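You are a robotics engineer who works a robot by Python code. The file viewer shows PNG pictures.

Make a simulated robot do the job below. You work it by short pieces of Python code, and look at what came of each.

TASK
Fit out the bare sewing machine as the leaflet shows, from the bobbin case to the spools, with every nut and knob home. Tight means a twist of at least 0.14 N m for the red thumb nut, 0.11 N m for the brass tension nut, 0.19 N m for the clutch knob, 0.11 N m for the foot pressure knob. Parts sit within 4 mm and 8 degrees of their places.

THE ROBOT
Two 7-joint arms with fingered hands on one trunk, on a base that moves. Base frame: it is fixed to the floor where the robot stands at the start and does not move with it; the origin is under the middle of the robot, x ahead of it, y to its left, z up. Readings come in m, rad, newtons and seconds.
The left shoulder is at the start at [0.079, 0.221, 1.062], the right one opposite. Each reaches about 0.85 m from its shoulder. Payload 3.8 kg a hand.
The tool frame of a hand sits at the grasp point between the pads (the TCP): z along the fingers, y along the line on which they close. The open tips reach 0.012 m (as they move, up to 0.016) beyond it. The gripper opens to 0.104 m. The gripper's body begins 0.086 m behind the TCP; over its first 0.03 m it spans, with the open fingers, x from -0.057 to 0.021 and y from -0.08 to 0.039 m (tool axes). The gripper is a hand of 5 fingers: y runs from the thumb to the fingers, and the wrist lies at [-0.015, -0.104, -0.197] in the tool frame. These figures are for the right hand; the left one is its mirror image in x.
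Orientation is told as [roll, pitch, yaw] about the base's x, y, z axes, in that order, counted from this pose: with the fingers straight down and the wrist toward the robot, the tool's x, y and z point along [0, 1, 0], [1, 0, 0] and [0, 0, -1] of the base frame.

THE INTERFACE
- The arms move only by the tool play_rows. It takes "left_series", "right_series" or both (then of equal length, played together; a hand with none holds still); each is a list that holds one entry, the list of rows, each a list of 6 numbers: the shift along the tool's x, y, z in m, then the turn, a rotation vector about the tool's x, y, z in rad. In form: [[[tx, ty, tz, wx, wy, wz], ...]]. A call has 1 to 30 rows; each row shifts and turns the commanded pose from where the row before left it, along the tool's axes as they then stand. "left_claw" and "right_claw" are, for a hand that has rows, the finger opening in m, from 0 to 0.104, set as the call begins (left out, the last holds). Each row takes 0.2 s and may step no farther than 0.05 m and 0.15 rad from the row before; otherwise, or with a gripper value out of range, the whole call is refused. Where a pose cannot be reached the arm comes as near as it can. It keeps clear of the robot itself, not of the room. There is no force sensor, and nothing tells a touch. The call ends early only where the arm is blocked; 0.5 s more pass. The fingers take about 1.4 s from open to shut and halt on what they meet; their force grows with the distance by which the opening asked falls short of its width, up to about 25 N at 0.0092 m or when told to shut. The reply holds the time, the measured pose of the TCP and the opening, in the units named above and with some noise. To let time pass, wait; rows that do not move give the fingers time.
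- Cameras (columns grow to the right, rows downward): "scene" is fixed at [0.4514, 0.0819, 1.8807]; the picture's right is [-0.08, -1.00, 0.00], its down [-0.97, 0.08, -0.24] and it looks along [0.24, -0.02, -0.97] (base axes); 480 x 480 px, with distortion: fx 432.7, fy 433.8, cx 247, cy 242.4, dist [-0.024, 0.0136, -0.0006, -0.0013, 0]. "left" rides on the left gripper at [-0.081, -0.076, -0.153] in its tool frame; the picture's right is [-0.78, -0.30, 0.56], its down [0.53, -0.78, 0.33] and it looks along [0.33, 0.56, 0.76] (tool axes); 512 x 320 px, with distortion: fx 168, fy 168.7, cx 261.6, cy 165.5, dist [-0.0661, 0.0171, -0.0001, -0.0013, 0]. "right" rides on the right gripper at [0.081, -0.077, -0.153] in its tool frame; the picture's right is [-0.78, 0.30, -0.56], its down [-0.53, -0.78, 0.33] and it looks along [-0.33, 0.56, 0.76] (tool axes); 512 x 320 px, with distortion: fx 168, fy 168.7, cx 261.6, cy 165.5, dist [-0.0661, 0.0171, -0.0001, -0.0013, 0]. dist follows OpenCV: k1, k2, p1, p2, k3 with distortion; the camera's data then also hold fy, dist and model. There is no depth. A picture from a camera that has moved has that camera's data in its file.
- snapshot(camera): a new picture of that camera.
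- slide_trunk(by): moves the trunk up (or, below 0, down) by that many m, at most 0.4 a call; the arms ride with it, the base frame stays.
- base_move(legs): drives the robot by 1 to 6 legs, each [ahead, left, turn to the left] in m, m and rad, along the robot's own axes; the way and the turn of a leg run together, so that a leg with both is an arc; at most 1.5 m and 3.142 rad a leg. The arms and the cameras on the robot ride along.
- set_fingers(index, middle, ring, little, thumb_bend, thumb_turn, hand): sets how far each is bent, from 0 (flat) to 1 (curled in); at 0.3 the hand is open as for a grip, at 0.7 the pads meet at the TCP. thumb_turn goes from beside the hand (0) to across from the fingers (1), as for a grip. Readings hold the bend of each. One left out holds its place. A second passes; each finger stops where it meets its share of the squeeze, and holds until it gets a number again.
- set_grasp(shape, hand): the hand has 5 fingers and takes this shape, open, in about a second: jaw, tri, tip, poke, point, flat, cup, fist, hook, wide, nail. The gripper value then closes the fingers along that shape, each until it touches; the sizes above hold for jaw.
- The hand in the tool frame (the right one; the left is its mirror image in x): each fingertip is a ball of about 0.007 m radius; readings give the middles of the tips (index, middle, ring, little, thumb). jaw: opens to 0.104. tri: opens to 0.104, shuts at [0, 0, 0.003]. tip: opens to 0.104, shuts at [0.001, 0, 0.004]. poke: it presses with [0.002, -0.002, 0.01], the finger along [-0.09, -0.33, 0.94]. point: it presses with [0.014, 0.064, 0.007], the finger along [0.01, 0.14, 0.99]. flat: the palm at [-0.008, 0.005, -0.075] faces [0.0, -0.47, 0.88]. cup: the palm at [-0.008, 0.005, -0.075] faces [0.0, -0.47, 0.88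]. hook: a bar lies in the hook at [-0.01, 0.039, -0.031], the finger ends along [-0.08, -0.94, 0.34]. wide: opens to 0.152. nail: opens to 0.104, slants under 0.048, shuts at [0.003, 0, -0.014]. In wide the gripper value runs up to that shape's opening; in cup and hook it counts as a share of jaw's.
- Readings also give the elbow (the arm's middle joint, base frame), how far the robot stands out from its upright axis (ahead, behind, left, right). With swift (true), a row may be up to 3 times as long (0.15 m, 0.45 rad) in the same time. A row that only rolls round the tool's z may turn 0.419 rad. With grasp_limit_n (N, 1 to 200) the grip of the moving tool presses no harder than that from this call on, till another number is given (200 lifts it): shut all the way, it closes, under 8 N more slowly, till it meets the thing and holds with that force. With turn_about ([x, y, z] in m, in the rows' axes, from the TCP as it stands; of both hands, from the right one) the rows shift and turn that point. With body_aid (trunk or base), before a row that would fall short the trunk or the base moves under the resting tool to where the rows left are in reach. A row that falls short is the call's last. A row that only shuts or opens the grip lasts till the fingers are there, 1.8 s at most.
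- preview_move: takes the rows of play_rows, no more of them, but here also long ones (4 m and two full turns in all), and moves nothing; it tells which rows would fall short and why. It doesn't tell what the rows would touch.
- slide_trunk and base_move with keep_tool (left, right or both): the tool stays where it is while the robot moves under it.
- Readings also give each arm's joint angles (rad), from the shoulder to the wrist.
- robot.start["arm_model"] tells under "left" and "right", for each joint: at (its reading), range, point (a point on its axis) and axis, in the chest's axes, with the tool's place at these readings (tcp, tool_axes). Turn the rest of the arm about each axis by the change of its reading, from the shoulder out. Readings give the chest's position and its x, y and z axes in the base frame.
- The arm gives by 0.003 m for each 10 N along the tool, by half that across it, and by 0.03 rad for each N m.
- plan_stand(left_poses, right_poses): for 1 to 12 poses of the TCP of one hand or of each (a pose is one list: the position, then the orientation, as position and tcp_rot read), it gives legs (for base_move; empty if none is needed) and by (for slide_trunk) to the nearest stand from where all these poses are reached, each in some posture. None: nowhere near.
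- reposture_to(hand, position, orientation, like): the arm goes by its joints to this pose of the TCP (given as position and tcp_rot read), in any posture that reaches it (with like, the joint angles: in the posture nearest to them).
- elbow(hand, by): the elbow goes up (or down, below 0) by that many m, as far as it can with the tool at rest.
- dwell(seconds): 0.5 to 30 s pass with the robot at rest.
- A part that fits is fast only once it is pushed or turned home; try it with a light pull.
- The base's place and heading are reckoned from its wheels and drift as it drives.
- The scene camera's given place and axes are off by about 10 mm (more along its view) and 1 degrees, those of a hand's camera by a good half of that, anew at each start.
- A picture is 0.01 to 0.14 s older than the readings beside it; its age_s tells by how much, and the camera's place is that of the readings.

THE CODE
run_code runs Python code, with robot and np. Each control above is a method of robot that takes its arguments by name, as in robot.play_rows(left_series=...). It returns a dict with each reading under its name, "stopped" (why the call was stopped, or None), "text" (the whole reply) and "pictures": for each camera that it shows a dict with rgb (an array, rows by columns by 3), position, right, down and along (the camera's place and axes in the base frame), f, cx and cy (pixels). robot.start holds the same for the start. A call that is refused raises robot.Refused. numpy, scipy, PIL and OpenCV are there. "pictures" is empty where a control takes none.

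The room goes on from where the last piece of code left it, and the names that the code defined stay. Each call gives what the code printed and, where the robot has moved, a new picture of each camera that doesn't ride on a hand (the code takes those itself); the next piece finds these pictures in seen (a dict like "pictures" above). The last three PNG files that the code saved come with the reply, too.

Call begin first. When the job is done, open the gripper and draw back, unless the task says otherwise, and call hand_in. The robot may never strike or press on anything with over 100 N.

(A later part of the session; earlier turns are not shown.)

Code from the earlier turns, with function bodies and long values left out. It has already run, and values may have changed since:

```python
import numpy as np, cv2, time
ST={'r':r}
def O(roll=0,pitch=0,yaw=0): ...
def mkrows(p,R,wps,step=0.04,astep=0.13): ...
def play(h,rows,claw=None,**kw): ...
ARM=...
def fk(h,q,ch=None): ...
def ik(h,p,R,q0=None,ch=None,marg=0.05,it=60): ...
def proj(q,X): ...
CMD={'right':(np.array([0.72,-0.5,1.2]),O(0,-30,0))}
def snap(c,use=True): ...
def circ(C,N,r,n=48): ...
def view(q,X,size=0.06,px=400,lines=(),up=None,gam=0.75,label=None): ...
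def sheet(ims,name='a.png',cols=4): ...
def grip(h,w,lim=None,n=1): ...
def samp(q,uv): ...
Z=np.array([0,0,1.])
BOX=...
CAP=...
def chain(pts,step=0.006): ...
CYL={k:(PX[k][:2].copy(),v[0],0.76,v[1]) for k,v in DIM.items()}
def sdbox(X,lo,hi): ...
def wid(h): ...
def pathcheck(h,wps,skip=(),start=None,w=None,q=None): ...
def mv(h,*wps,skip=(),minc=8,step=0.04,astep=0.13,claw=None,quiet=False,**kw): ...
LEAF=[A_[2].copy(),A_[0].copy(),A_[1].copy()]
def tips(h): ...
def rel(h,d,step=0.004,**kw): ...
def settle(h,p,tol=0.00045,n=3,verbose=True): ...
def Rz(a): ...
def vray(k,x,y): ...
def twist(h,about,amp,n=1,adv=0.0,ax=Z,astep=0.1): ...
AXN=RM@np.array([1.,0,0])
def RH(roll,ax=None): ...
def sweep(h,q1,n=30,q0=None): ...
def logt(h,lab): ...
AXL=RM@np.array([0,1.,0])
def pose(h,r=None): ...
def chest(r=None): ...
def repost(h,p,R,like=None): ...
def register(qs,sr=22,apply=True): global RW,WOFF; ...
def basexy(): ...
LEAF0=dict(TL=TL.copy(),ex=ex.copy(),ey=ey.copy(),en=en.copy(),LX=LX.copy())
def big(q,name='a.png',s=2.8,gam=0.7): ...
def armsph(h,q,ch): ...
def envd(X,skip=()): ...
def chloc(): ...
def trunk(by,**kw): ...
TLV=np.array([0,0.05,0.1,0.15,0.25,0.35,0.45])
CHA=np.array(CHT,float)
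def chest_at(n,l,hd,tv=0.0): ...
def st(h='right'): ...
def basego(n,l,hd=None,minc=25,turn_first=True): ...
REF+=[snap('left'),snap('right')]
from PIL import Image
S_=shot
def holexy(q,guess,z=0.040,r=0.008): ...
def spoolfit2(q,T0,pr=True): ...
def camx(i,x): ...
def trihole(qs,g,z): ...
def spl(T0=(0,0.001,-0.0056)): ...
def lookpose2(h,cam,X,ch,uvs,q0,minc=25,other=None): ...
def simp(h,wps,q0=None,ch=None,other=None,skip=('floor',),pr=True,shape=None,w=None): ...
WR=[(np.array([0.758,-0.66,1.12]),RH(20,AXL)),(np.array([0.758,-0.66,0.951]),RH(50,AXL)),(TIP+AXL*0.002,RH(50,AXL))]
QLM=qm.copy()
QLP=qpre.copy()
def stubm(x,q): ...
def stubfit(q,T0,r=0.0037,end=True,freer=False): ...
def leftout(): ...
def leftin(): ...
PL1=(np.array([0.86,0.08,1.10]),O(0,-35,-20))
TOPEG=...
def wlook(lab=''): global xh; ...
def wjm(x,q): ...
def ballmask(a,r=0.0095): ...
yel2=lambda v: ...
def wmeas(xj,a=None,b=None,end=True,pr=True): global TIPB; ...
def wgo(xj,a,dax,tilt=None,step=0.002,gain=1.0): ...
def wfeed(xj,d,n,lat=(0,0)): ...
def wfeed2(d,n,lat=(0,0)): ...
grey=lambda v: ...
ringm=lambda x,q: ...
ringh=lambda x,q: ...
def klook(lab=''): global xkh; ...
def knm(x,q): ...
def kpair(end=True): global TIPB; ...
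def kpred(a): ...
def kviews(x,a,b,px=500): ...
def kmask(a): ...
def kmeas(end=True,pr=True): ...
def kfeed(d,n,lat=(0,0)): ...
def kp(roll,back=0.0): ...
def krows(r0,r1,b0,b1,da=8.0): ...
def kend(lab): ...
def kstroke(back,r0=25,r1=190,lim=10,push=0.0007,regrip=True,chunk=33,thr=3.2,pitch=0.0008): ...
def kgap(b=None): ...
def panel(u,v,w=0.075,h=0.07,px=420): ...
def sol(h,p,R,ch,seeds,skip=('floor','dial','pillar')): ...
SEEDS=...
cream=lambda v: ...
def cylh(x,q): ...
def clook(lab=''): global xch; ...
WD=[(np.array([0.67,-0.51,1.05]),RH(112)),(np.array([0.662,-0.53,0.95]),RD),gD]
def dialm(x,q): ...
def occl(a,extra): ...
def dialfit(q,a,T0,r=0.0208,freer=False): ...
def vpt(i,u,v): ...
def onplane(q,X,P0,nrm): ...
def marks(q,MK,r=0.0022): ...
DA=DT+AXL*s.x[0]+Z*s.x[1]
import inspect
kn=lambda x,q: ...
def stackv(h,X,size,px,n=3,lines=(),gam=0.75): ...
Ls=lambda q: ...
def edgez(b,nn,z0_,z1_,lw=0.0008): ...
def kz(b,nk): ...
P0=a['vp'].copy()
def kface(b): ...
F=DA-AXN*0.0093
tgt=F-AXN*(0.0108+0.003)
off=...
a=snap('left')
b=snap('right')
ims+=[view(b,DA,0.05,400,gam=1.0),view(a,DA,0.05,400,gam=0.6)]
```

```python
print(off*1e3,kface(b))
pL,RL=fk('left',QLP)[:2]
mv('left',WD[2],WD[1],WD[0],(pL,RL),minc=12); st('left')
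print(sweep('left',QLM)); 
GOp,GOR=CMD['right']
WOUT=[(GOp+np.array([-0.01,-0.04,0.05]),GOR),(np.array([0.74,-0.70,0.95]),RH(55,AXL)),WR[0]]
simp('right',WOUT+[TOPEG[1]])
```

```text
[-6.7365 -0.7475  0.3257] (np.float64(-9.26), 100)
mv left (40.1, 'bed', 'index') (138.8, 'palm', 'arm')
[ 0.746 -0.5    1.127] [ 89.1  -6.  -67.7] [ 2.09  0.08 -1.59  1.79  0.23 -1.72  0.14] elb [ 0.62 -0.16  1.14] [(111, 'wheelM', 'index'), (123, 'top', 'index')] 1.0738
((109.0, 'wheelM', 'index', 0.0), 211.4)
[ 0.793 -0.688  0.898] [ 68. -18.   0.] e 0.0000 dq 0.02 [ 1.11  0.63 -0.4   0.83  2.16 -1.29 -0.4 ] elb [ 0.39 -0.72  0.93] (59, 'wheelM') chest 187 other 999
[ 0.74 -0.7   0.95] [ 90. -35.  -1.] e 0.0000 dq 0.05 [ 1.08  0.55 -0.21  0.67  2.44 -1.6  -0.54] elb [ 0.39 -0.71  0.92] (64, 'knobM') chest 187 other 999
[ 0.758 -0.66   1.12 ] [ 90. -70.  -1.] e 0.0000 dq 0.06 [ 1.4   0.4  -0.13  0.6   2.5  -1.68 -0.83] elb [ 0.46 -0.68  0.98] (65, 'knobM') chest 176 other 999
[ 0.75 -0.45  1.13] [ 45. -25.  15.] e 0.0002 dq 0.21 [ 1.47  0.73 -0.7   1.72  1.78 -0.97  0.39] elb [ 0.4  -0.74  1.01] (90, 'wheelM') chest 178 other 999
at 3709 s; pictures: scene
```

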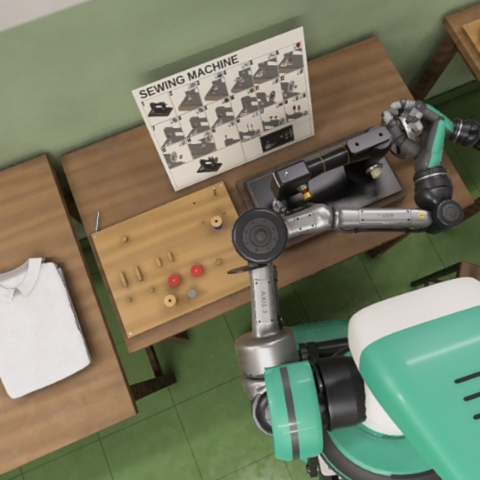

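```python
pM,RMm=fk('left',QLM)[:2]; repost('left',pM,RMm,QLM); CMD['left']=pose('left'); st('left')
mv('right',*WOUT,minc=30); st('right')
print(ST['r']['trunk travel left (down, up)'] if 'trunk travel left (down, up)' in ST['r'] else ST['r'].keys())
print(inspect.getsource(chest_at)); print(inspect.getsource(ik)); print(SEEDS)
print({k:np.round(v,3).tolist() for k,v in BOX.items()}); print(CAP.keys(),CYL)
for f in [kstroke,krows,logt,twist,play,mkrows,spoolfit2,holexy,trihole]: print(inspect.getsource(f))
```

```text
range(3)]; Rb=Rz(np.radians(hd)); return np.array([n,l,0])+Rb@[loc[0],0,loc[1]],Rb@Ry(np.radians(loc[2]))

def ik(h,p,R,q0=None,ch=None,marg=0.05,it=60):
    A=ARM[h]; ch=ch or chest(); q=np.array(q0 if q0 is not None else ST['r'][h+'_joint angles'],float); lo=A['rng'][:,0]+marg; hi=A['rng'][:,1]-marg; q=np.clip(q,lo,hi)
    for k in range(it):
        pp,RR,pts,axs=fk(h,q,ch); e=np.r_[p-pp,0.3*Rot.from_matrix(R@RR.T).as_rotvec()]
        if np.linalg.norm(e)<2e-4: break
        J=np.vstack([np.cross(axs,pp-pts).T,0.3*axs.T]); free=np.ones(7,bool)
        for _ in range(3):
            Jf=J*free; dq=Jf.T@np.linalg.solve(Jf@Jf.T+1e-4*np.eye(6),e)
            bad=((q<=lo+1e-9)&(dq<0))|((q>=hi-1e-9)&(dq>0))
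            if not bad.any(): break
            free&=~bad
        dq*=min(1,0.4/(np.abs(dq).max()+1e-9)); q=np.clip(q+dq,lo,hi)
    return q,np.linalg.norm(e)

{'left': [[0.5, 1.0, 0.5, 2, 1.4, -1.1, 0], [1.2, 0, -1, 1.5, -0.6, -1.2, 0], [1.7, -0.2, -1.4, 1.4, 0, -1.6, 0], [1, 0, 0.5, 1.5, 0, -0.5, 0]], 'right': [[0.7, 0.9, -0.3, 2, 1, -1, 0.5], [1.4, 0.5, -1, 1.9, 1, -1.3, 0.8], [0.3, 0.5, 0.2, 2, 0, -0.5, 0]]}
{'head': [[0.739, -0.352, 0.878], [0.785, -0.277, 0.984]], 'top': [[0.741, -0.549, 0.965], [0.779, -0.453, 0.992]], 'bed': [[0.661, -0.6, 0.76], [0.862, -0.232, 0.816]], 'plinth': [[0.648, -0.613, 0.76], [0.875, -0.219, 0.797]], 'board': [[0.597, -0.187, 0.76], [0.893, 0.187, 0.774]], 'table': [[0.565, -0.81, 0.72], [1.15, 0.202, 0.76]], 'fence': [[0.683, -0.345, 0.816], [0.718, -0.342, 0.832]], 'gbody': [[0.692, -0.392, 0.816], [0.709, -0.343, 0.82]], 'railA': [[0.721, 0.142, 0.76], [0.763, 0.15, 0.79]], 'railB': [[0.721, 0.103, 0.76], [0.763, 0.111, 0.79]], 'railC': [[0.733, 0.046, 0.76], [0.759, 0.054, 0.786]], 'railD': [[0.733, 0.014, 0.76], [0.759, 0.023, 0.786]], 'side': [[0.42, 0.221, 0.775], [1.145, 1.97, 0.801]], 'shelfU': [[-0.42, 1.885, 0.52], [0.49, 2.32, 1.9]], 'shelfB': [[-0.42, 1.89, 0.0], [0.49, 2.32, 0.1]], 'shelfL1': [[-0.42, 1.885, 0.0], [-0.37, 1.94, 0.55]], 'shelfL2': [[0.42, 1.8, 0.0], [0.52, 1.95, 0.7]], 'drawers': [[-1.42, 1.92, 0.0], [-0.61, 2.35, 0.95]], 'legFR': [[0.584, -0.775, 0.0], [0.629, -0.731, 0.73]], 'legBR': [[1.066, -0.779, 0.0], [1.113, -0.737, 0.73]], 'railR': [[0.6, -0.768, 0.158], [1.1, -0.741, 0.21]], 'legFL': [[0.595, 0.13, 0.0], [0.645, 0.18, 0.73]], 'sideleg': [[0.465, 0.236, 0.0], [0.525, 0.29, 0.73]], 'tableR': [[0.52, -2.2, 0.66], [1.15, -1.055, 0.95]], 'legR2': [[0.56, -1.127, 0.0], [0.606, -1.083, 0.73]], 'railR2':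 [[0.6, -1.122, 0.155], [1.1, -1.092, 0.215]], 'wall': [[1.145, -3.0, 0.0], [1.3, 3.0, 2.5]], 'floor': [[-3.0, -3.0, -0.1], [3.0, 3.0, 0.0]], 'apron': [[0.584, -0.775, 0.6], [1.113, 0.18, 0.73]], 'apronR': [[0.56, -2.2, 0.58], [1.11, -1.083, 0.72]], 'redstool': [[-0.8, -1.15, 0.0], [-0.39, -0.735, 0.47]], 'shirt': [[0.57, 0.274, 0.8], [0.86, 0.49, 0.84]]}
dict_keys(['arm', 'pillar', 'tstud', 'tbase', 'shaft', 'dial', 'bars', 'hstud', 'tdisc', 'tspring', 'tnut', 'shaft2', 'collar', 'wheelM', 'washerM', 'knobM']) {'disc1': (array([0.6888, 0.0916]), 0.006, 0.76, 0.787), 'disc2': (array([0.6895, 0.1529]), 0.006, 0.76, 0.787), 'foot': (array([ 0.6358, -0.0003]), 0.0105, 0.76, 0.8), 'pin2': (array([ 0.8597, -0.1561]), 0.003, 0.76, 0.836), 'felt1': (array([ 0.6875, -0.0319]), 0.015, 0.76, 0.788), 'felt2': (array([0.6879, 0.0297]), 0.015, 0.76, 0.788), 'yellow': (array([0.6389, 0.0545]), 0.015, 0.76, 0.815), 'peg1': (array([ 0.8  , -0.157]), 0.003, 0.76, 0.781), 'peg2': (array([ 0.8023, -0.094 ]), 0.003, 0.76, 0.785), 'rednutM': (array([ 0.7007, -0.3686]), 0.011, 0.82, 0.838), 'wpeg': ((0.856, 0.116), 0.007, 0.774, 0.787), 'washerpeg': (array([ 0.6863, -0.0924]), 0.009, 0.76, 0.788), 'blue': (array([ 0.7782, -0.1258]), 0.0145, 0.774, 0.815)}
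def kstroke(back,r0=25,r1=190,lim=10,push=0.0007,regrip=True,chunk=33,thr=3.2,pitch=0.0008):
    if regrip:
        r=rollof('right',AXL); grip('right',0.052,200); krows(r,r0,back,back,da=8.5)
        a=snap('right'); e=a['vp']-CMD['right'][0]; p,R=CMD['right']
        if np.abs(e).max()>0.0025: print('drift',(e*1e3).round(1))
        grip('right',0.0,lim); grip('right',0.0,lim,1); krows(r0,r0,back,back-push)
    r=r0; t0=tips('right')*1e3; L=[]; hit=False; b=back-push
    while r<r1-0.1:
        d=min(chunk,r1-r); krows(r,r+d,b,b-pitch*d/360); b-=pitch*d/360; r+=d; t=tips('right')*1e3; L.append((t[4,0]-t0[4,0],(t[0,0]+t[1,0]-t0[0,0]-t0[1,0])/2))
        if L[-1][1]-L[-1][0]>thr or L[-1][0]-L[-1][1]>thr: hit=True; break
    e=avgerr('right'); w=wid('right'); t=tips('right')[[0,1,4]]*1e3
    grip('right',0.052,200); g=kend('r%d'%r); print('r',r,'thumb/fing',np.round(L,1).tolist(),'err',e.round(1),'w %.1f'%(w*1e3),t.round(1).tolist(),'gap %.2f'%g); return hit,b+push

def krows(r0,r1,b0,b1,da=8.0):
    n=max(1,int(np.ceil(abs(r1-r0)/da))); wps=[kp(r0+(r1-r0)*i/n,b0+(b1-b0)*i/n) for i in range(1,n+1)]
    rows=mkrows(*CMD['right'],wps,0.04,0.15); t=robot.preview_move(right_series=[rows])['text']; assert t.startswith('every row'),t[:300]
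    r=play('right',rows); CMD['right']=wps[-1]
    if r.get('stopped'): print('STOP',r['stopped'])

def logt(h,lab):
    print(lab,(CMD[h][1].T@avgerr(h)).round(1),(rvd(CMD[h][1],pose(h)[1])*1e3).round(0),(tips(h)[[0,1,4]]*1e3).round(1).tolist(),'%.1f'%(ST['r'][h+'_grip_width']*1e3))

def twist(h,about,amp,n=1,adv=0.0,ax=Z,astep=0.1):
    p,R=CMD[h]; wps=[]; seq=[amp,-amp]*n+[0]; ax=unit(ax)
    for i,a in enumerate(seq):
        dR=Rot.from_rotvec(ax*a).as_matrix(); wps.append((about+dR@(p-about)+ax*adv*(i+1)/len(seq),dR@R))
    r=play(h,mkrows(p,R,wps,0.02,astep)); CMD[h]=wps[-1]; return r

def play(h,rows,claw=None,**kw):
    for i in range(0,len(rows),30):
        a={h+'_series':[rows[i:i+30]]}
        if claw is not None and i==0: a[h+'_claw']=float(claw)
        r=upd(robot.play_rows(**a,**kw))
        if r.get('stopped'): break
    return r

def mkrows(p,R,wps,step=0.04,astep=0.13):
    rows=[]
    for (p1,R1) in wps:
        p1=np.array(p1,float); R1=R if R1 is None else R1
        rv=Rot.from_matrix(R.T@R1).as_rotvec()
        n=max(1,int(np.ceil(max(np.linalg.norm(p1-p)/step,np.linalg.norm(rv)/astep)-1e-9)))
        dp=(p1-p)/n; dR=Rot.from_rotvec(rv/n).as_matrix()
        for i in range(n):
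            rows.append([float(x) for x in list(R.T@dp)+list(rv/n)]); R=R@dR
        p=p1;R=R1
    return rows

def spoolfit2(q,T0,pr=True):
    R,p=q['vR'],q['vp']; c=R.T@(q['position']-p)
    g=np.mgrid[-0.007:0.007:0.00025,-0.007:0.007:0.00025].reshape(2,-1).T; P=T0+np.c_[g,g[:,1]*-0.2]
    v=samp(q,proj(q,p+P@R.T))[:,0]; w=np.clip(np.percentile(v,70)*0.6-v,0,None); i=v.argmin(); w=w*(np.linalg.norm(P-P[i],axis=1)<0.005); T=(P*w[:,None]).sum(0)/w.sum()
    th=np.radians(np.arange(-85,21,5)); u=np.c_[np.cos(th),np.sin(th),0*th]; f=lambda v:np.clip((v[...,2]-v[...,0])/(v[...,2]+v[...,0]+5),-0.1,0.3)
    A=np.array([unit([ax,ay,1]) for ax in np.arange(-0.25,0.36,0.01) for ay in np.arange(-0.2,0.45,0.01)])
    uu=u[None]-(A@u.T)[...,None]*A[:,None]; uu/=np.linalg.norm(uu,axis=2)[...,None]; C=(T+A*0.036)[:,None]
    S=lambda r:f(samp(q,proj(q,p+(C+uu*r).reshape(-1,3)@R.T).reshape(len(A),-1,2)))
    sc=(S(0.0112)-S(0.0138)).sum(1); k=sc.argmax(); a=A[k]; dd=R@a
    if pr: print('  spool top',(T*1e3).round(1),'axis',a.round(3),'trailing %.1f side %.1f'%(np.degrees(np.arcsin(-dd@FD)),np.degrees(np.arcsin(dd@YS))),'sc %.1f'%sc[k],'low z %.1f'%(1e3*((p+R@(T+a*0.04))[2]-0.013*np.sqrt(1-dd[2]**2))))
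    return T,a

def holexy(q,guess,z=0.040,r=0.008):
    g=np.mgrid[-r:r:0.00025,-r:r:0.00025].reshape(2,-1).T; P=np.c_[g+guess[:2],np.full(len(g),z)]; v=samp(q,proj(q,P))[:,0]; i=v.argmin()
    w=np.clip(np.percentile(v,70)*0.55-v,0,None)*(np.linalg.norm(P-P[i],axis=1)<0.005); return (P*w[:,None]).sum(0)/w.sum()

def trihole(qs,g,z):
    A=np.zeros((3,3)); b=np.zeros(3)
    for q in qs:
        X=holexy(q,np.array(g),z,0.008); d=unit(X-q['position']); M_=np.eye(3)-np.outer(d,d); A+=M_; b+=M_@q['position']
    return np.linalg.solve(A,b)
at 3714 s; pictures: scene
```

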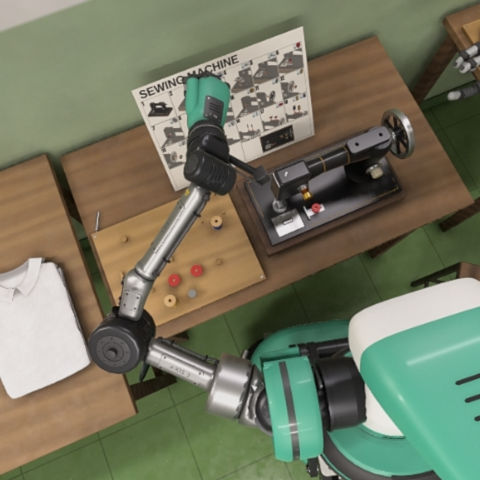

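```python
st('left'); st('right'); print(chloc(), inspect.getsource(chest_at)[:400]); print(ARM['left']['rng'].round(2).tolist())
HS=np.array([0.7615,-0.298,0.993]); H1=np.array([0.7616,-0.471,0.9915]); H2=np.array([0.759,-0.531,0.992]); FK=np.array([0.6358,-0.0003,0.799])
def yawrange(h,X,ch,q0,y0=0,roll=0,pitch=0,marg=0.12):
    q,e=ik(h,X,O(roll,pitch,y0),q0,ch,marg=marg)
    if e>1e-3: return None
    out=[]
    for s in (-1,1):
        qq=q.copy(); y=y0
        while abs(y-y0)<200:
            q2,e=ik(h,X,Rz(np.radians(y+s*8-y0))@O(roll,pitch,y0),qq,ch,marg=marg,it=20)
            if e>1e-3 or q2[1]>1.5: break
            Xs,a_,N,pts=armsph(h,q2,ch); m=np.array([n=='arm' for n in N]); c=min((d-a_[m]).min() for d in envd(Xs[m],('floor',)).values())
            F=np.array(chain([(*pts[5],0.04),(*(0.3*pts[5]+0.7*pts[3]),0.04),(*pts[3],0.06)])); cb=(sdbox((F[:,:3]-ch[0])@ch[1],[-0.15,-0.15,-0.2],[0.16,0.15,0.2])-F[:,3]).min()
            if c<0.02 or cb<0.0: break
            qq=q2; y+=s*8
        out.append(y)
    return out
ch0=chest()
for dz in (0,0.08,0.15):
    ch=(ch0[0]+Z*dz,ch0[1])
    print(dz,'L stud',yawrange('left',HS+Z*0.015,ch,QLM,-40),'L h1',yawrange('left',H1+Z*0.045,ch,QLM,-60),'L h2',yawrange('left',H2+Z*0.045,ch,QLM,-60),'L fk',yawrange('left',FK,ch,QLM,-20),'R stud',yawrange('right',HS+Z*0.015,ch,SEEDS['right'][1],30),'R h2',yawrange('right',H2+Z*0.045,ch,SEEDS['right'][1],30))
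print(type(LEAF),getattr(LEAF,'shape',None),getattr(LEAF0,'shape',None))
im=np.array(LEAF0 if getattr(LEAF0,'ndim',0)==3 else LEAF); 
Image.fromarray(np.clip(im,0,255).astype(np.uint8)).resize((1700,1200),Image.BICUBIC).save('a.png')
```

```text
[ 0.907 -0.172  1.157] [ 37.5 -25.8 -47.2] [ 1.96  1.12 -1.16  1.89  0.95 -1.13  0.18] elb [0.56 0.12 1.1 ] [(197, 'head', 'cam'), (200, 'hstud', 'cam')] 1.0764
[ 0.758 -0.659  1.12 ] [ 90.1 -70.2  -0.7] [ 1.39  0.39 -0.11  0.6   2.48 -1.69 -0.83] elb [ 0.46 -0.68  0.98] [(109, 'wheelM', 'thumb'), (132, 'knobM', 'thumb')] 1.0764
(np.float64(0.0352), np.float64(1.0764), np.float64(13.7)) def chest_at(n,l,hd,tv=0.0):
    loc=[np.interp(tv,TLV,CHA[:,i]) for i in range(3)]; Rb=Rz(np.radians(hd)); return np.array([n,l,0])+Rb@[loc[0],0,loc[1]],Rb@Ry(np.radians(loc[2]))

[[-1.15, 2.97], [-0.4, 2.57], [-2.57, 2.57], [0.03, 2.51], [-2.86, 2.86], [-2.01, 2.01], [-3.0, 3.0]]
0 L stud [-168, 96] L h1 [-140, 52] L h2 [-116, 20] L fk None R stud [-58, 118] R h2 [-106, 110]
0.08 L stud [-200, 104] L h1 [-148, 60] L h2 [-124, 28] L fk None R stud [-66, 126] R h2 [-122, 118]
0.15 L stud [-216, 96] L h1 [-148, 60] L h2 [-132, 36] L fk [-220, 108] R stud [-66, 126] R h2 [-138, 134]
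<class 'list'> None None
at 3714 s; pictures: a.png
```

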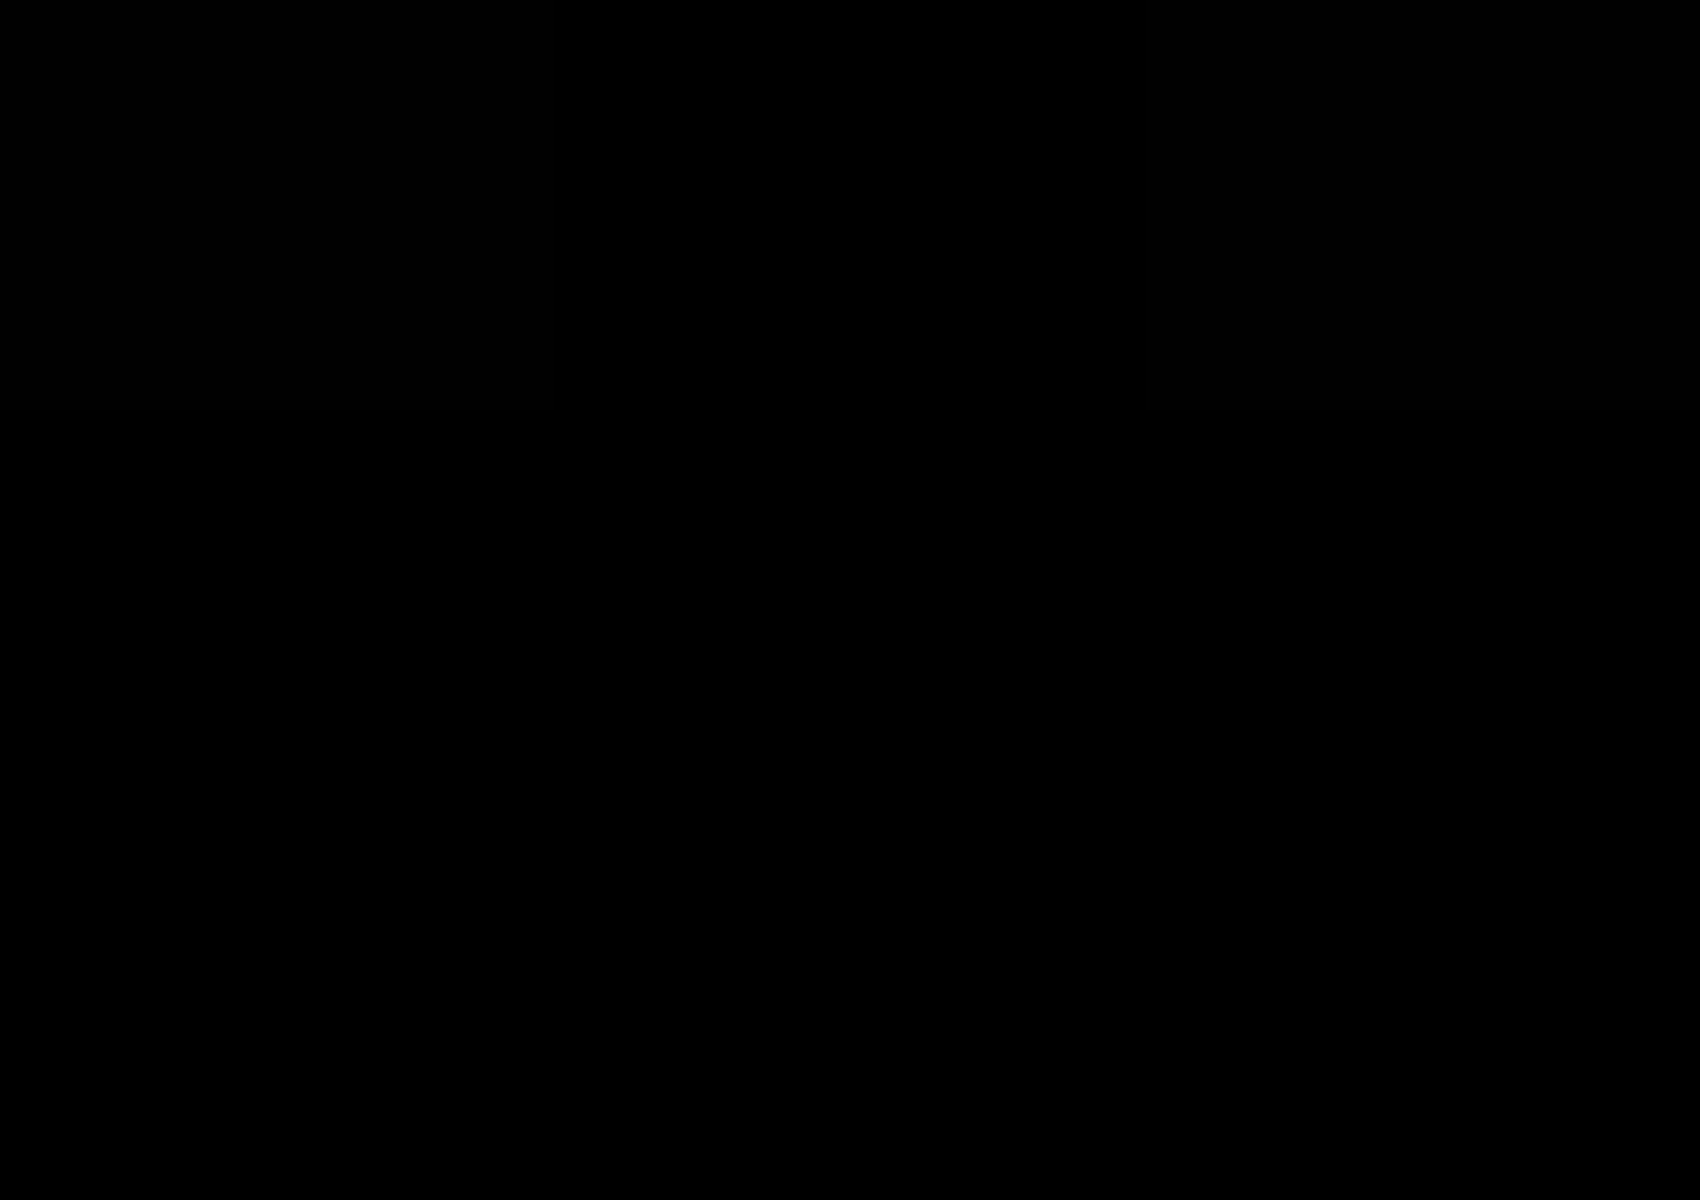

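```python
print(type(REF),getattr(REF,'shape',None))
grip('left',0.036,200)
W1=[(HS+np.array([0.03,0.03,0.08]),O(10,-10,-45)),(HS+Z*0.05,O(0,0,-45))]
simp('left',W1)
mv('left',*W1,minc=20); a1=snap('left')
mv('left',(HS+Z*0.05,O(0,0,-110)),minc=20); a2=snap('left')
mv('left',(HS+Z*0.05,O(0,0,15)),minc=20); a3=snap('left'); st('left')
print([q['nm'] for q in (a1,a2,a3)],[((q['vp']-HS-Z*0.05)*1e3).round(1) for q in (a1,a2,a3)])
sheet([view(q,HS,0.05,500,[HS],gam=0.7) for q in (a1,a2,a3)],'a.png',3)
big(a1,'b.png')
try:
    im=np.array(REF); Image.fromarray(np.clip(im,0,255).astype(np.uint8)).resize((1700,1200),Image.BICUBIC).save('c.png')
except Exception as e: print(e)
```

```text
<class 'list'> None
[ 0.792 -0.268  1.073] [ 10. -10. -45.] e 0.0000 dq 0.05 [ 1.93  1.   -1.15  1.99  1.33 -1.36  0.44] elb [0.59 0.09 1.1 ] (78, 'head') chest 142 other 999
[ 0.762 -0.298  1.043] [  0.   0. -45.] e 0.0000 dq 0.04 [ 1.9   0.9  -1.17  1.91  1.47 -1.44  0.51] elb [0.6  0.07 1.1 ] (41, 'hstud') chest 144 other 999
mv left (44.8, 'hstud', 'thumb') (306.6, 'index', 'thumb')
mv left (44.8, 'hstud', 'thumb') (297.6, 'index', 'thumb')
mv left (44.8, 'hstud', 'thumb') (232.2, 'cam', 'index')
[ 0.763 -0.297  1.044] [-0.2 -0.2 15. ] [ 2.19  0.66 -1.48  1.87  1.29 -1.87  1.62] elb [0.62 0.01 1.16] [(42, 'hstud', 'thumb'), (49, 'head', 'mid')] 1.0756
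[41, 42, 125] [array([-0.4, -1.3,  0.6]), array([ 0.8, -1.1,  0.1]), array([ 0.1, -0.1,  0.5])]
'>=' not supported between instances of 'dict' and 'int'
at 3723 s; pictures: scene, a.png, b.png
```

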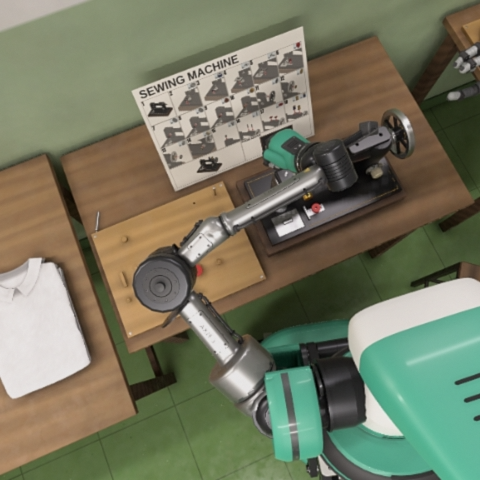

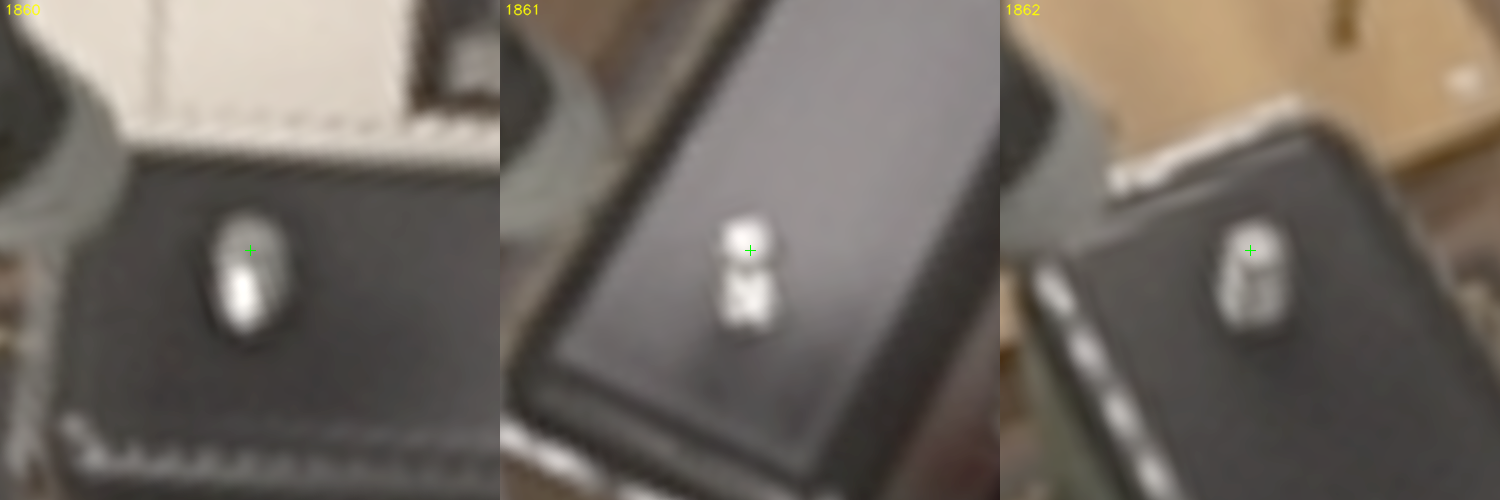

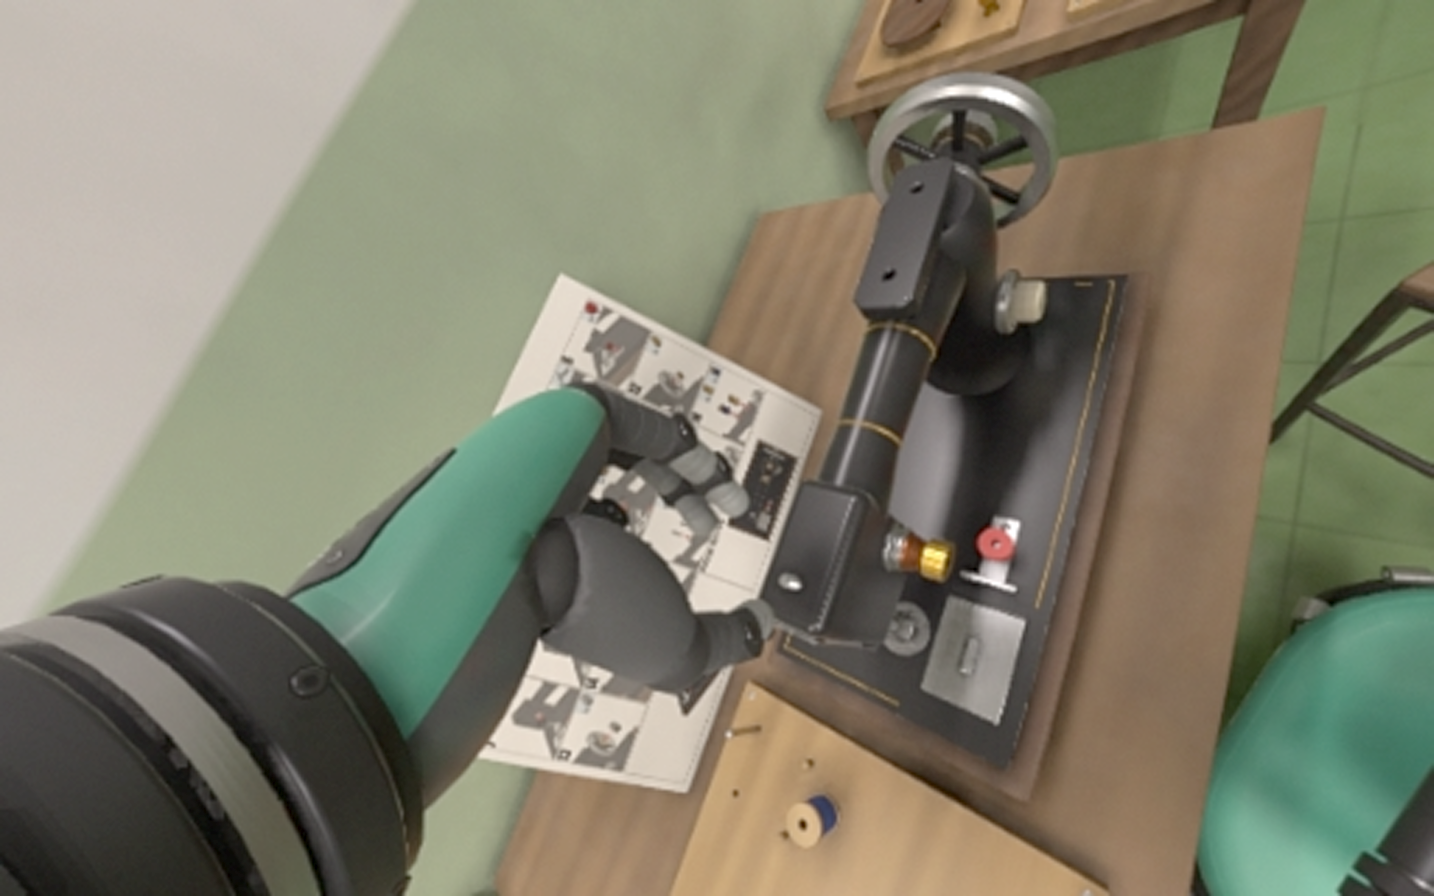

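```python
def trirays(rs):
    A=np.zeros((3,3)); b_=np.zeros(3)
    for o,d in rs: M_=np.eye(3)-np.outer(d,d); A+=M_; b_+=M_@o
    X=np.linalg.solve(A,b_); return X,[round(float(np.linalg.norm(np.cross(X-o,d)))*1e3,2) for o,d in rs]
HS,res_=trirays([vray(-3,250,240),vray(-2,247,242),vray(-1,254,245)]); print(HS,res_)
W2=[(HS+np.array([0,0.05,0.07]),O(0,0,-10)),(np.array([0.70,-0.10,1.03]),O(0,0,-20)),(FK+Z*0.10,O(0,0,-20)),(FK+Z*0.035,O(0,0,-20))]
q_,W_,E_=simp('left',W2+[(FK,O(0,0,-20))],skip=('floor','foot'))
```

```text
[ 0.7619 -0.2981  0.9941] [0.16, 0.04, 0.13]
[ 0.762 -0.248  1.064] [  0.   0. -10.] e 0.0000 dq 0.09 [ 2.17  0.95 -1.38  1.99  1.38 -1.65  1.1 ] elb [0.59 0.08 1.14] (45, 'hstud') chest 109 other 999
[ 0.7  -0.1   1.03] [  0.   0. -20.] e 0.0000 dq 0.08 [ 2.14  1.61 -1.31  2.33  1.58 -1.5   0.66] elb [0.45 0.2  1.08] (75, 'head') chest 114 other 999
[ 0.636 -0.     0.899] [  0.   0. -20.] e 0.0253 dq 0.12 [ 2.58  2.3  -1.93  2.46  1.4  -1.48  0.13] elb [0.3  0.18 0.94] (80, 'yellow') chest 150 other 999
[ 0.636 -0.     0.834] [  0.   0. -20.] e 0.0269 dq 0.12 [ 2.69  2.52 -2.19  2.46  1.16 -1.45 -0.03] elb [0.28 0.14 0.88] (20, 'yellow') chest 202 other 999
[ 0.636 -0.     0.799] [  0.   0. -20.] e 0.0226 dq 0.10 [ 2.52  2.52 -2.24  2.46  1.11 -1.25 -0.02] elb [0.25 0.14 0.91] (2, 'felt2') chest 201 other 999
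at 3723 s; pictures: none, as the robot has not moved
```

```python
print(TLV,CHA.round(3).tolist(),basexy())
F1=np.array([0.6875,-0.0319,0.787]); F2=np.array([0.6879,0.0297,0.787]); YS_=np.array([0.6389,0.0545,0.815]); P2=np.array([0.8597,-0.1561,0.82]); P1=np.array([0.94,0.153,0.777])
def best(h,X,R,ch,seeds):
    out=[]
    for q0 in seeds:
        q,e=ik(h,X,R,np.array(q0,float),ch,marg=0.12)
        if e<1e-3: out.append((round(q[1],2),round(q[3],2)))
    return min(out) if out else None
SL=[QLM,[1.2,0.5,-0.8,2,1,-1,0],[0.5,1.0,0.5,2,1.4,-1.1,0]]
for bs in ((0.223,-0.276,-15.4),(0.17,-0.28,-15.4),(0.19,-0.33,-5)):
  for tv in (0.15,0.25,0.32):
    ch=chest_at(*bs,tv); print(bs,tv,'sh',fk('left',QLM,ch)[2][1].round(2),'fk',best('left',FK,O(0,0,-30),ch,SL),'ys',best('left',YS_,O(0,0,-30),ch,SL),'p2',best('left',P2,O(0,0,-20),ch,SL),'p1',best('left',P1,O(0,0,30),ch,SL),'h2',yawrange('left',H2+Z*0.045,ch,QLM,-60),'st',yawrange('left',HS,ch,QLM,-40))
```

```text
[0.   0.05 0.1  0.15 0.25 0.35 0.45] [[0.121, 0.886, 31.17], [0.091, 0.952, 24.68], [0.067, 1.012, 19.04], [0.043, 1.072, 14.08], [0.005, 1.178, 6.54], [-0.02, 1.279, 1.83], [-0.028, 1.38, 0.04]] (np.float64(0.2225846584850474), np.float64(-0.27509806925137187), np.float64(-0.2700572321866179))
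(0.223, -0.276, -15.4) 0.15 sh [ 0.36 -0.08  1.06] fk None ys (np.float64(0.36), np.float64(2.38)) p2 (np.float64(0.87), np.float64(1.9)) p1 (np.float64(1.03), np.float64(1.31)) h2 [-124, 28] st [-168, 96]
(0.223, -0.276, -15.4) 0.25 sh [ 0.32 -0.07  1.17] fk (np.float64(0.28), np.float64(2.26)) ys (np.float64(0.31), np.float64(2.17)) p2 (np.float64(0.71), np.float64(1.63)) p1 (np.float64(0.7), np.float64(0.89)) h2 [-116, 20] st [-192, 112]
(0.223, -0.276, -15.4) 0.32 sh [ 0.31 -0.07  1.25] fk (np.float64(0.2), np.float64(2.04)) ys (np.float64(0.25), np.float64(1.98)) p2 (np.float64(0.53), np.float64(1.39)) p1 None h2 [-108, 20] st [-192, 112]
(0.17, -0.28, -15.4) 0.15 sh [ 0.31 -0.09  1.06] fk (np.float64(0.56), np.float64(2.35)) ys (np.float64(0.54), np.float64(2.23)) p2 (np.float64(0.78), np.float64(1.67)) p1 (np.float64(0.86), np.float64(0.95)) h2 [-100, 20] st [-152, 88]
(0.17, -0.28, -15.4) 0.25 sh [ 0.27 -0.08  1.17] fk (np.float64(0.46), np.float64(2.1)) ys (np.float64(0.49), np.float64(2.01)) p2 (np.float64(0.64), np.float64(1.36)) p1 None h2 [-92, 12] st [-152, 104]
(0.17, -0.28, -15.4) 0.32 sh [ 0.26 -0.07  1.25] fk (np.float64(0.35), np.float64(1.89)) ys (np.float64(0.4), np.float64(1.82)) p2 (np.float64(0.48), np.float64(1.09)) p1 None h2 [-84, 12] st [-136, 104]
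(0.19, -0.33, -5) 0.15 sh [ 0.29 -0.12  1.06] fk (np.float64(0.75), np.float64(2.24)) ys (np.float64(0.74), np.float64(2.11)) p2 (np.float64(0.64), np.float64(1.59)) p1 (np.float64(0.65), np.float64(0.69)) h2 [-100, 12] st [-144, 96]
(0.19, -0.33, -5) 0.25 sh [ 0.25 -0.11  1.17] fk (np.float64(0.61), np.float64(1.98)) ys (np.float64(0.65), np.float64(1.88)) p2 (np.float64(0.53), np.float64(1.26)) p1 None h2 [-92, 12] st [-144, 104]
(0.19, -0.33, -5) 0.32 sh [ 0.24 -0.11  1.25] fk (np.float64(0.49), np.float64(1.76)) ys (np.float64(0.55), np.float64(1.68)) p2 (np.float64(0.38), np.float64(0.96)) p1 None h2 [-84, 4] st [-128, 104]
at 3723 s; pictures: none, as the robot has not moved
```

```python
mv('left',W2[0],minc=20)
trunk(0.10); st('left'); st('right')
W2=[(np.array([0.70,-0.10,1.03]),O(0,0,-25)),(FK+Z*0.10,O(0,0,-30)),(FK+Z*0.04,O(0,0,-30))]
q_,W_,E_=simp('left',W2+[(FK,O(0,0,-30))],skip=('floor','foot'))
if E_<1e-3:
    mv('left',*W2,minc=12); st('left'); a1=snap('left')
    mv('left',(FK+Z*0.04,O(0,0,25)),minc=12); a2=snap('left'); st('left')
    print([q['nm'] for q in (a1,a2)],[((q['vp']-FK-Z*0.04)*1e3).round(1) for q in (a1,a2)])
    sheet([view(q,FK,0.06,600,[FK,circ(FK,Z,0.0105)],gam=0.8) for q in (a1,a2)],'a.png',2); big(a1,'b.png')
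```

```text
mv left (48.8, 'hstud', 'thumb') (249.9, 'cam', 'index')
trunk (np.float64(-0.0013), np.float64(1.1811), np.float64(6.33)) [-0.253, 0.203] stands [0.679, 0.391, 0.486, 0.477]
[ 0.763 -0.249  1.163] [-0.2 -0.3 -9.9] [ 1.58  0.77 -0.9   1.88  1.06 -1.85  0.95] elb [0.59 0.05 1.17] [(165, 'hstud', 'index'), (169, 'head', 'index')] 1.1811
[ 0.729 -0.652  1.269] [ 85.9 -74.5   3.2] [ 1.6   0.31  0.29  0.13  1.96 -1.88 -0.96] elb [ 0.44 -0.67  1.18] [(238, 'wheelM', 'arm'), (251, 'tableR', 'wrist')] 1.1811
[ 0.7  -0.1   1.03] [  0.   0. -25.] e 0.0000 dq 0.10 [ 1.08  1.68 -0.81  2.34  1.38 -1.09  0.59] elb [0.4  0.21 1.2 ] (137, 'head') chest 169 other 999
[ 0.636 -0.     0.899] [  0.   0. -30.] e 0.0000 dq 0.09 [ 0.92  2.1  -1.31  2.39  1.35 -0.39  0.24] elb [0.31 0.21 1.27] (81, 'yellow') chest 194 other 999
[ 0.636 -0.     0.839] [  0.   0. -30.] e 0.0000 dq 0.13 [ 0.95  1.96 -1.5   2.31  0.97 -0.33  0.49] elb [0.34 0.21 1.23] (27, 'yellow') chest 238 other 999
[ 0.636 -0.     0.799] [  0.   0. -30.] e 0.0000 dq 0.08 [ 1.03  1.86 -1.66  2.23  0.73 -0.3   0.66] elb [0.35 0.22 1.21] (12, 'yellow') chest 240 other 999
mv left (30.8, 'foot', 'thumb') (316.3, 'cam', 'index')
[0.635 0.    0.84 ] [  0.1   0.  -30.3] [ 0.94  1.96 -1.49  2.32  0.98 -0.32  0.48] elb [0.33 0.21 1.23] [(27, 'yellow', 'ring'), (28, 'foot', 'index')] 1.1801
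mv left (24.5, 'yellow', 'mid') (510.9, 'cam', 'arm')
[0.635 0.001 0.841] [-0.1  0.1 25.1] [ 1.29  1.77 -1.78  2.48  0.43 -1.21  1.79] elb [0.37 0.22 1.18] [(21, 'yellow', 'ring'), (30, 'foot', 'index')] 1.1801
[71, 0] [array([-1.1, -0.4,  0.1]), array([-0.4,  0.6,  0.6])]
at 3732 s; pictures: scene, a.png, b.png
```

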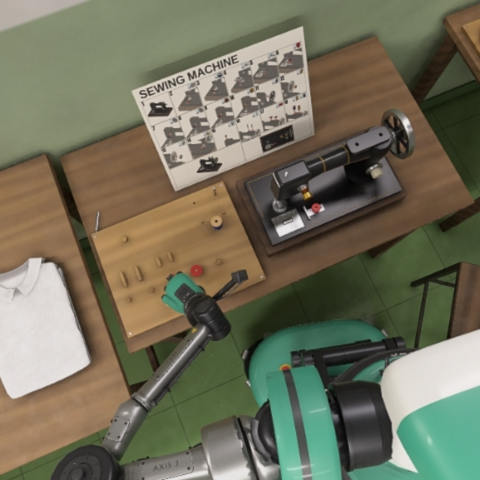

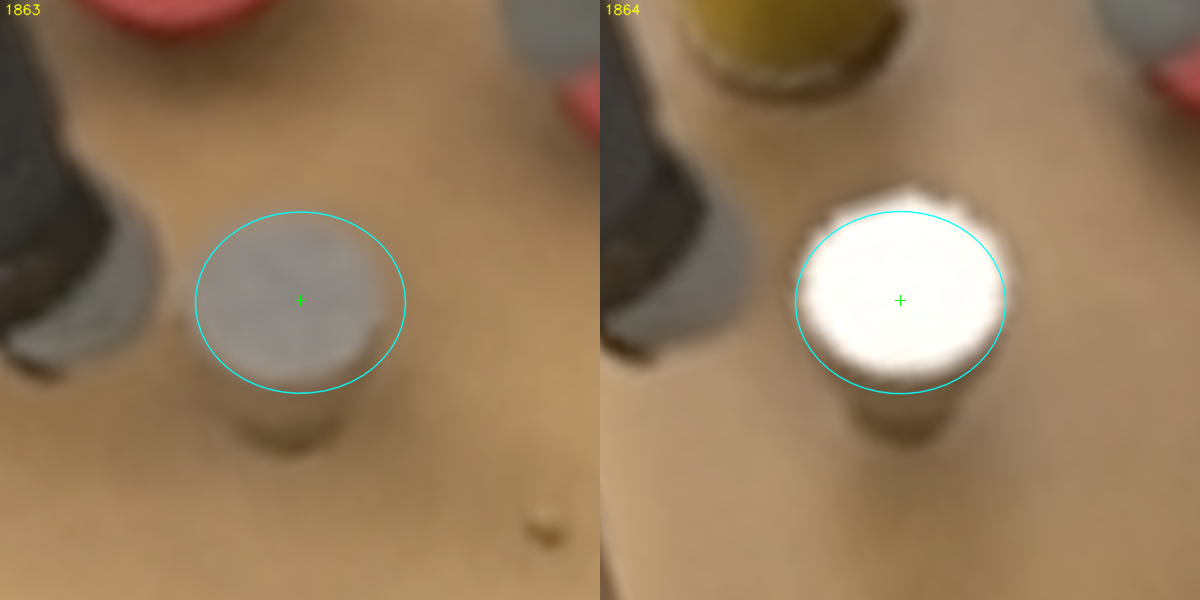

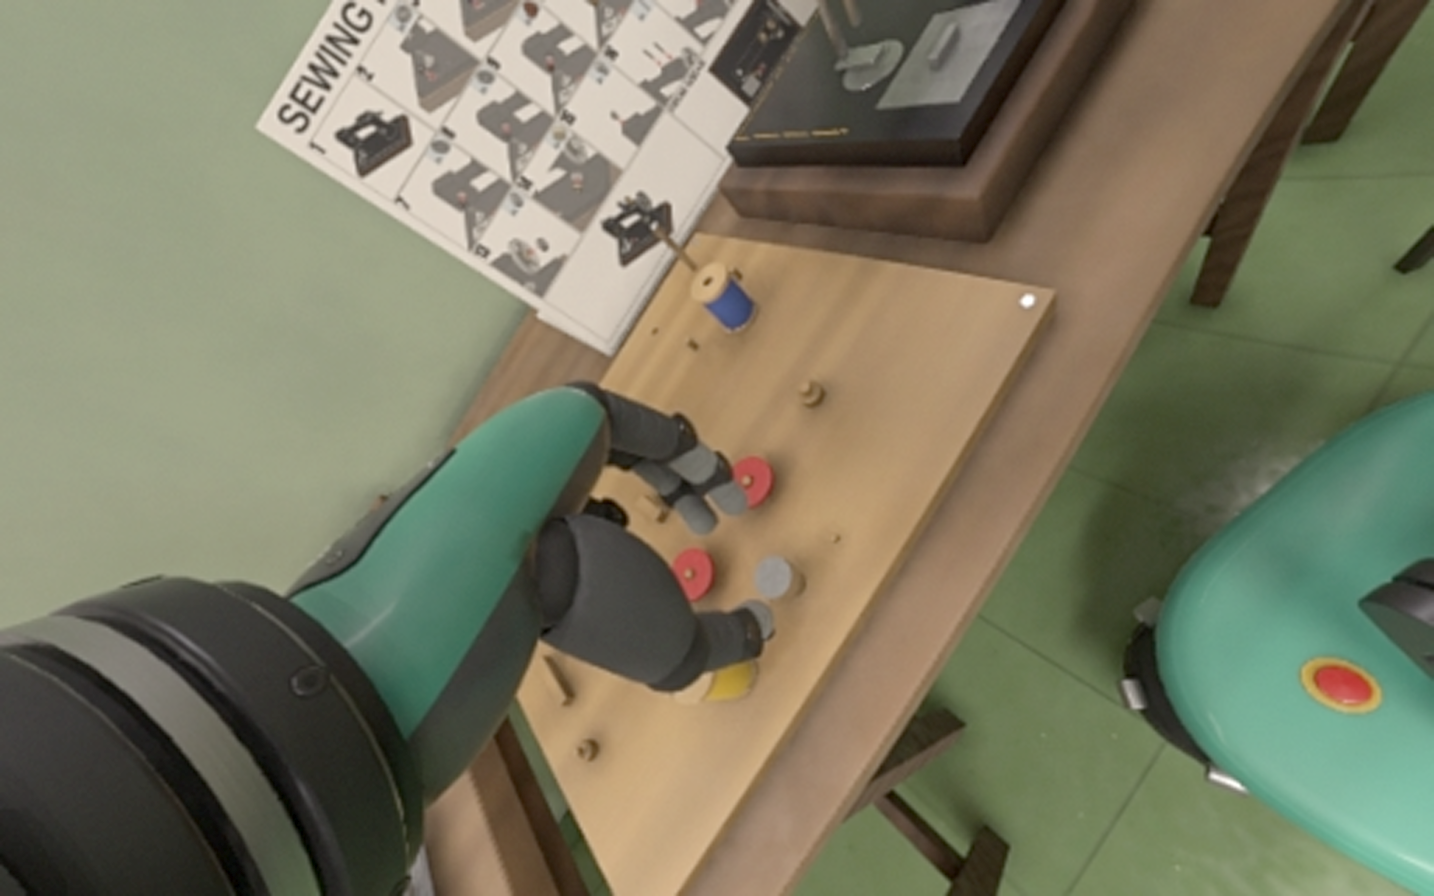

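```python
X,res_=trirays([vray(-2,285,292),vray(-1,303,283)]); o,d=vray(-2,285,292); X1=o+d*(0.799-o[2])/d[2]; print(X,res_,X1)
FK=np.r_[(X[:2]+X1[:2])/2,0.799] if abs(X[2]-0.799)<0.003 else X1
RF=O(0,0,-30)
mv('left',(FK+Z*0.04,RF),minc=12); grip('left',0.034,200)
mv('left',(FK+Z*0.012,RF),minc=2,skip=('foot',),step=0.008); a=settle('left',FK+Z*0.012); print(tips('left').round(4))
sheet([view(a,FK,0.06,600,[FK,circ(FK,Z,0.0105)],gam=0.8)],'a.png',1)
```

```text
[0.6367 0.0016 0.7985] [0.16, 0.16] [0.6363 0.0014 0.799 ]
mv left (26.3, 'yellow', 'mid') (512.5, 'cam', 'arm')
mv left (21.8, 'felt1', 'index') (578.5, 'cam', 'arm')
settle err mm [ 0.05 -0.22 -0.41] nm 53 it 1
[[-0.0074  0.0248  0.0046]
 [ 0.009   0.0239  0.0035]
 [ 0.025  -0.0077 -0.0545]
 [ 0.0363 -0.008  -0.0619]
 [-0.0002 -0.0253  0.0029]]
at 3736 s; pictures: scene, a.png
```

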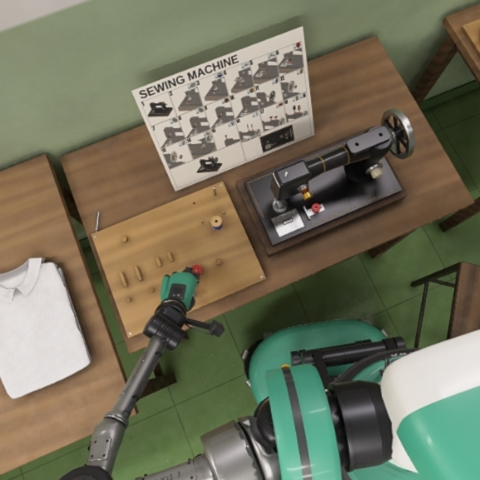

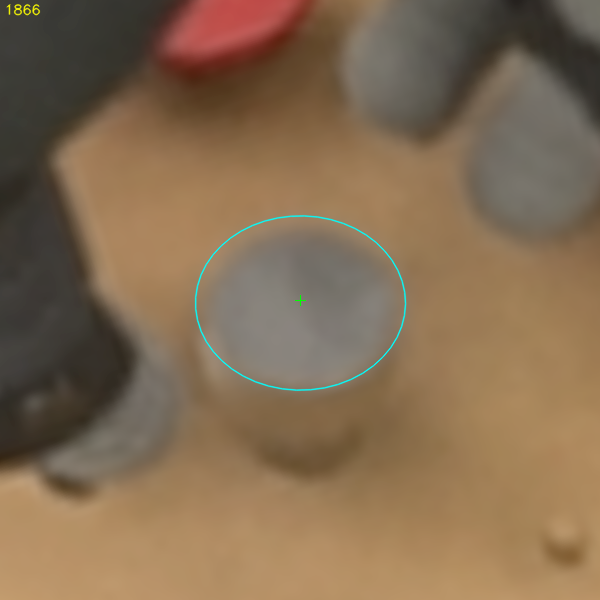

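```python
FK=np.array([FK[0]-0.0002,FK[1]-0.0003,0.798])
rel('left',FK+Z*(-0.001)-a['vp'],step=0.004); a=settle('left',FK+Z*(-0.001),n=2)
grip('left',0.0,8); grip('left',0.0,8,2); a=snap('left'); print(wid('left'),tips('left')[[0,1,4]].round(4),a['vp'])
ims=[view(a,FK,0.06,500,gam=0.8)]
for i in range(4): rel('left',Z*0.005,step=0.005)
a=snap('left'); print(wid('left'),tips('left')[[0,1,4]].round(4),a['vp']-CMD['left'][0]); ims.append(view(a,FK+Z*0.02,0.06,500,gam=0.8))
sheet(ims,'a.png',2)
```

```text
settle err mm [-0.19 -0.03 -0.19] nm 44 it 0
0.0105 [[-0.0089  0.0114  0.0042]
 [ 0.0088  0.0131  0.0036]
 [ 0.0005 -0.0144  0.0031]] [0.6365 0.0012 0.7973]
0.0105 [[-0.0089  0.0114  0.0042]
 [ 0.0088  0.0131  0.0036]
 [ 0.0005 -0.0144  0.0031]] [-0.0012 -0.0003  0.001 ]
at 3742 s; pictures: scene, a.png
```

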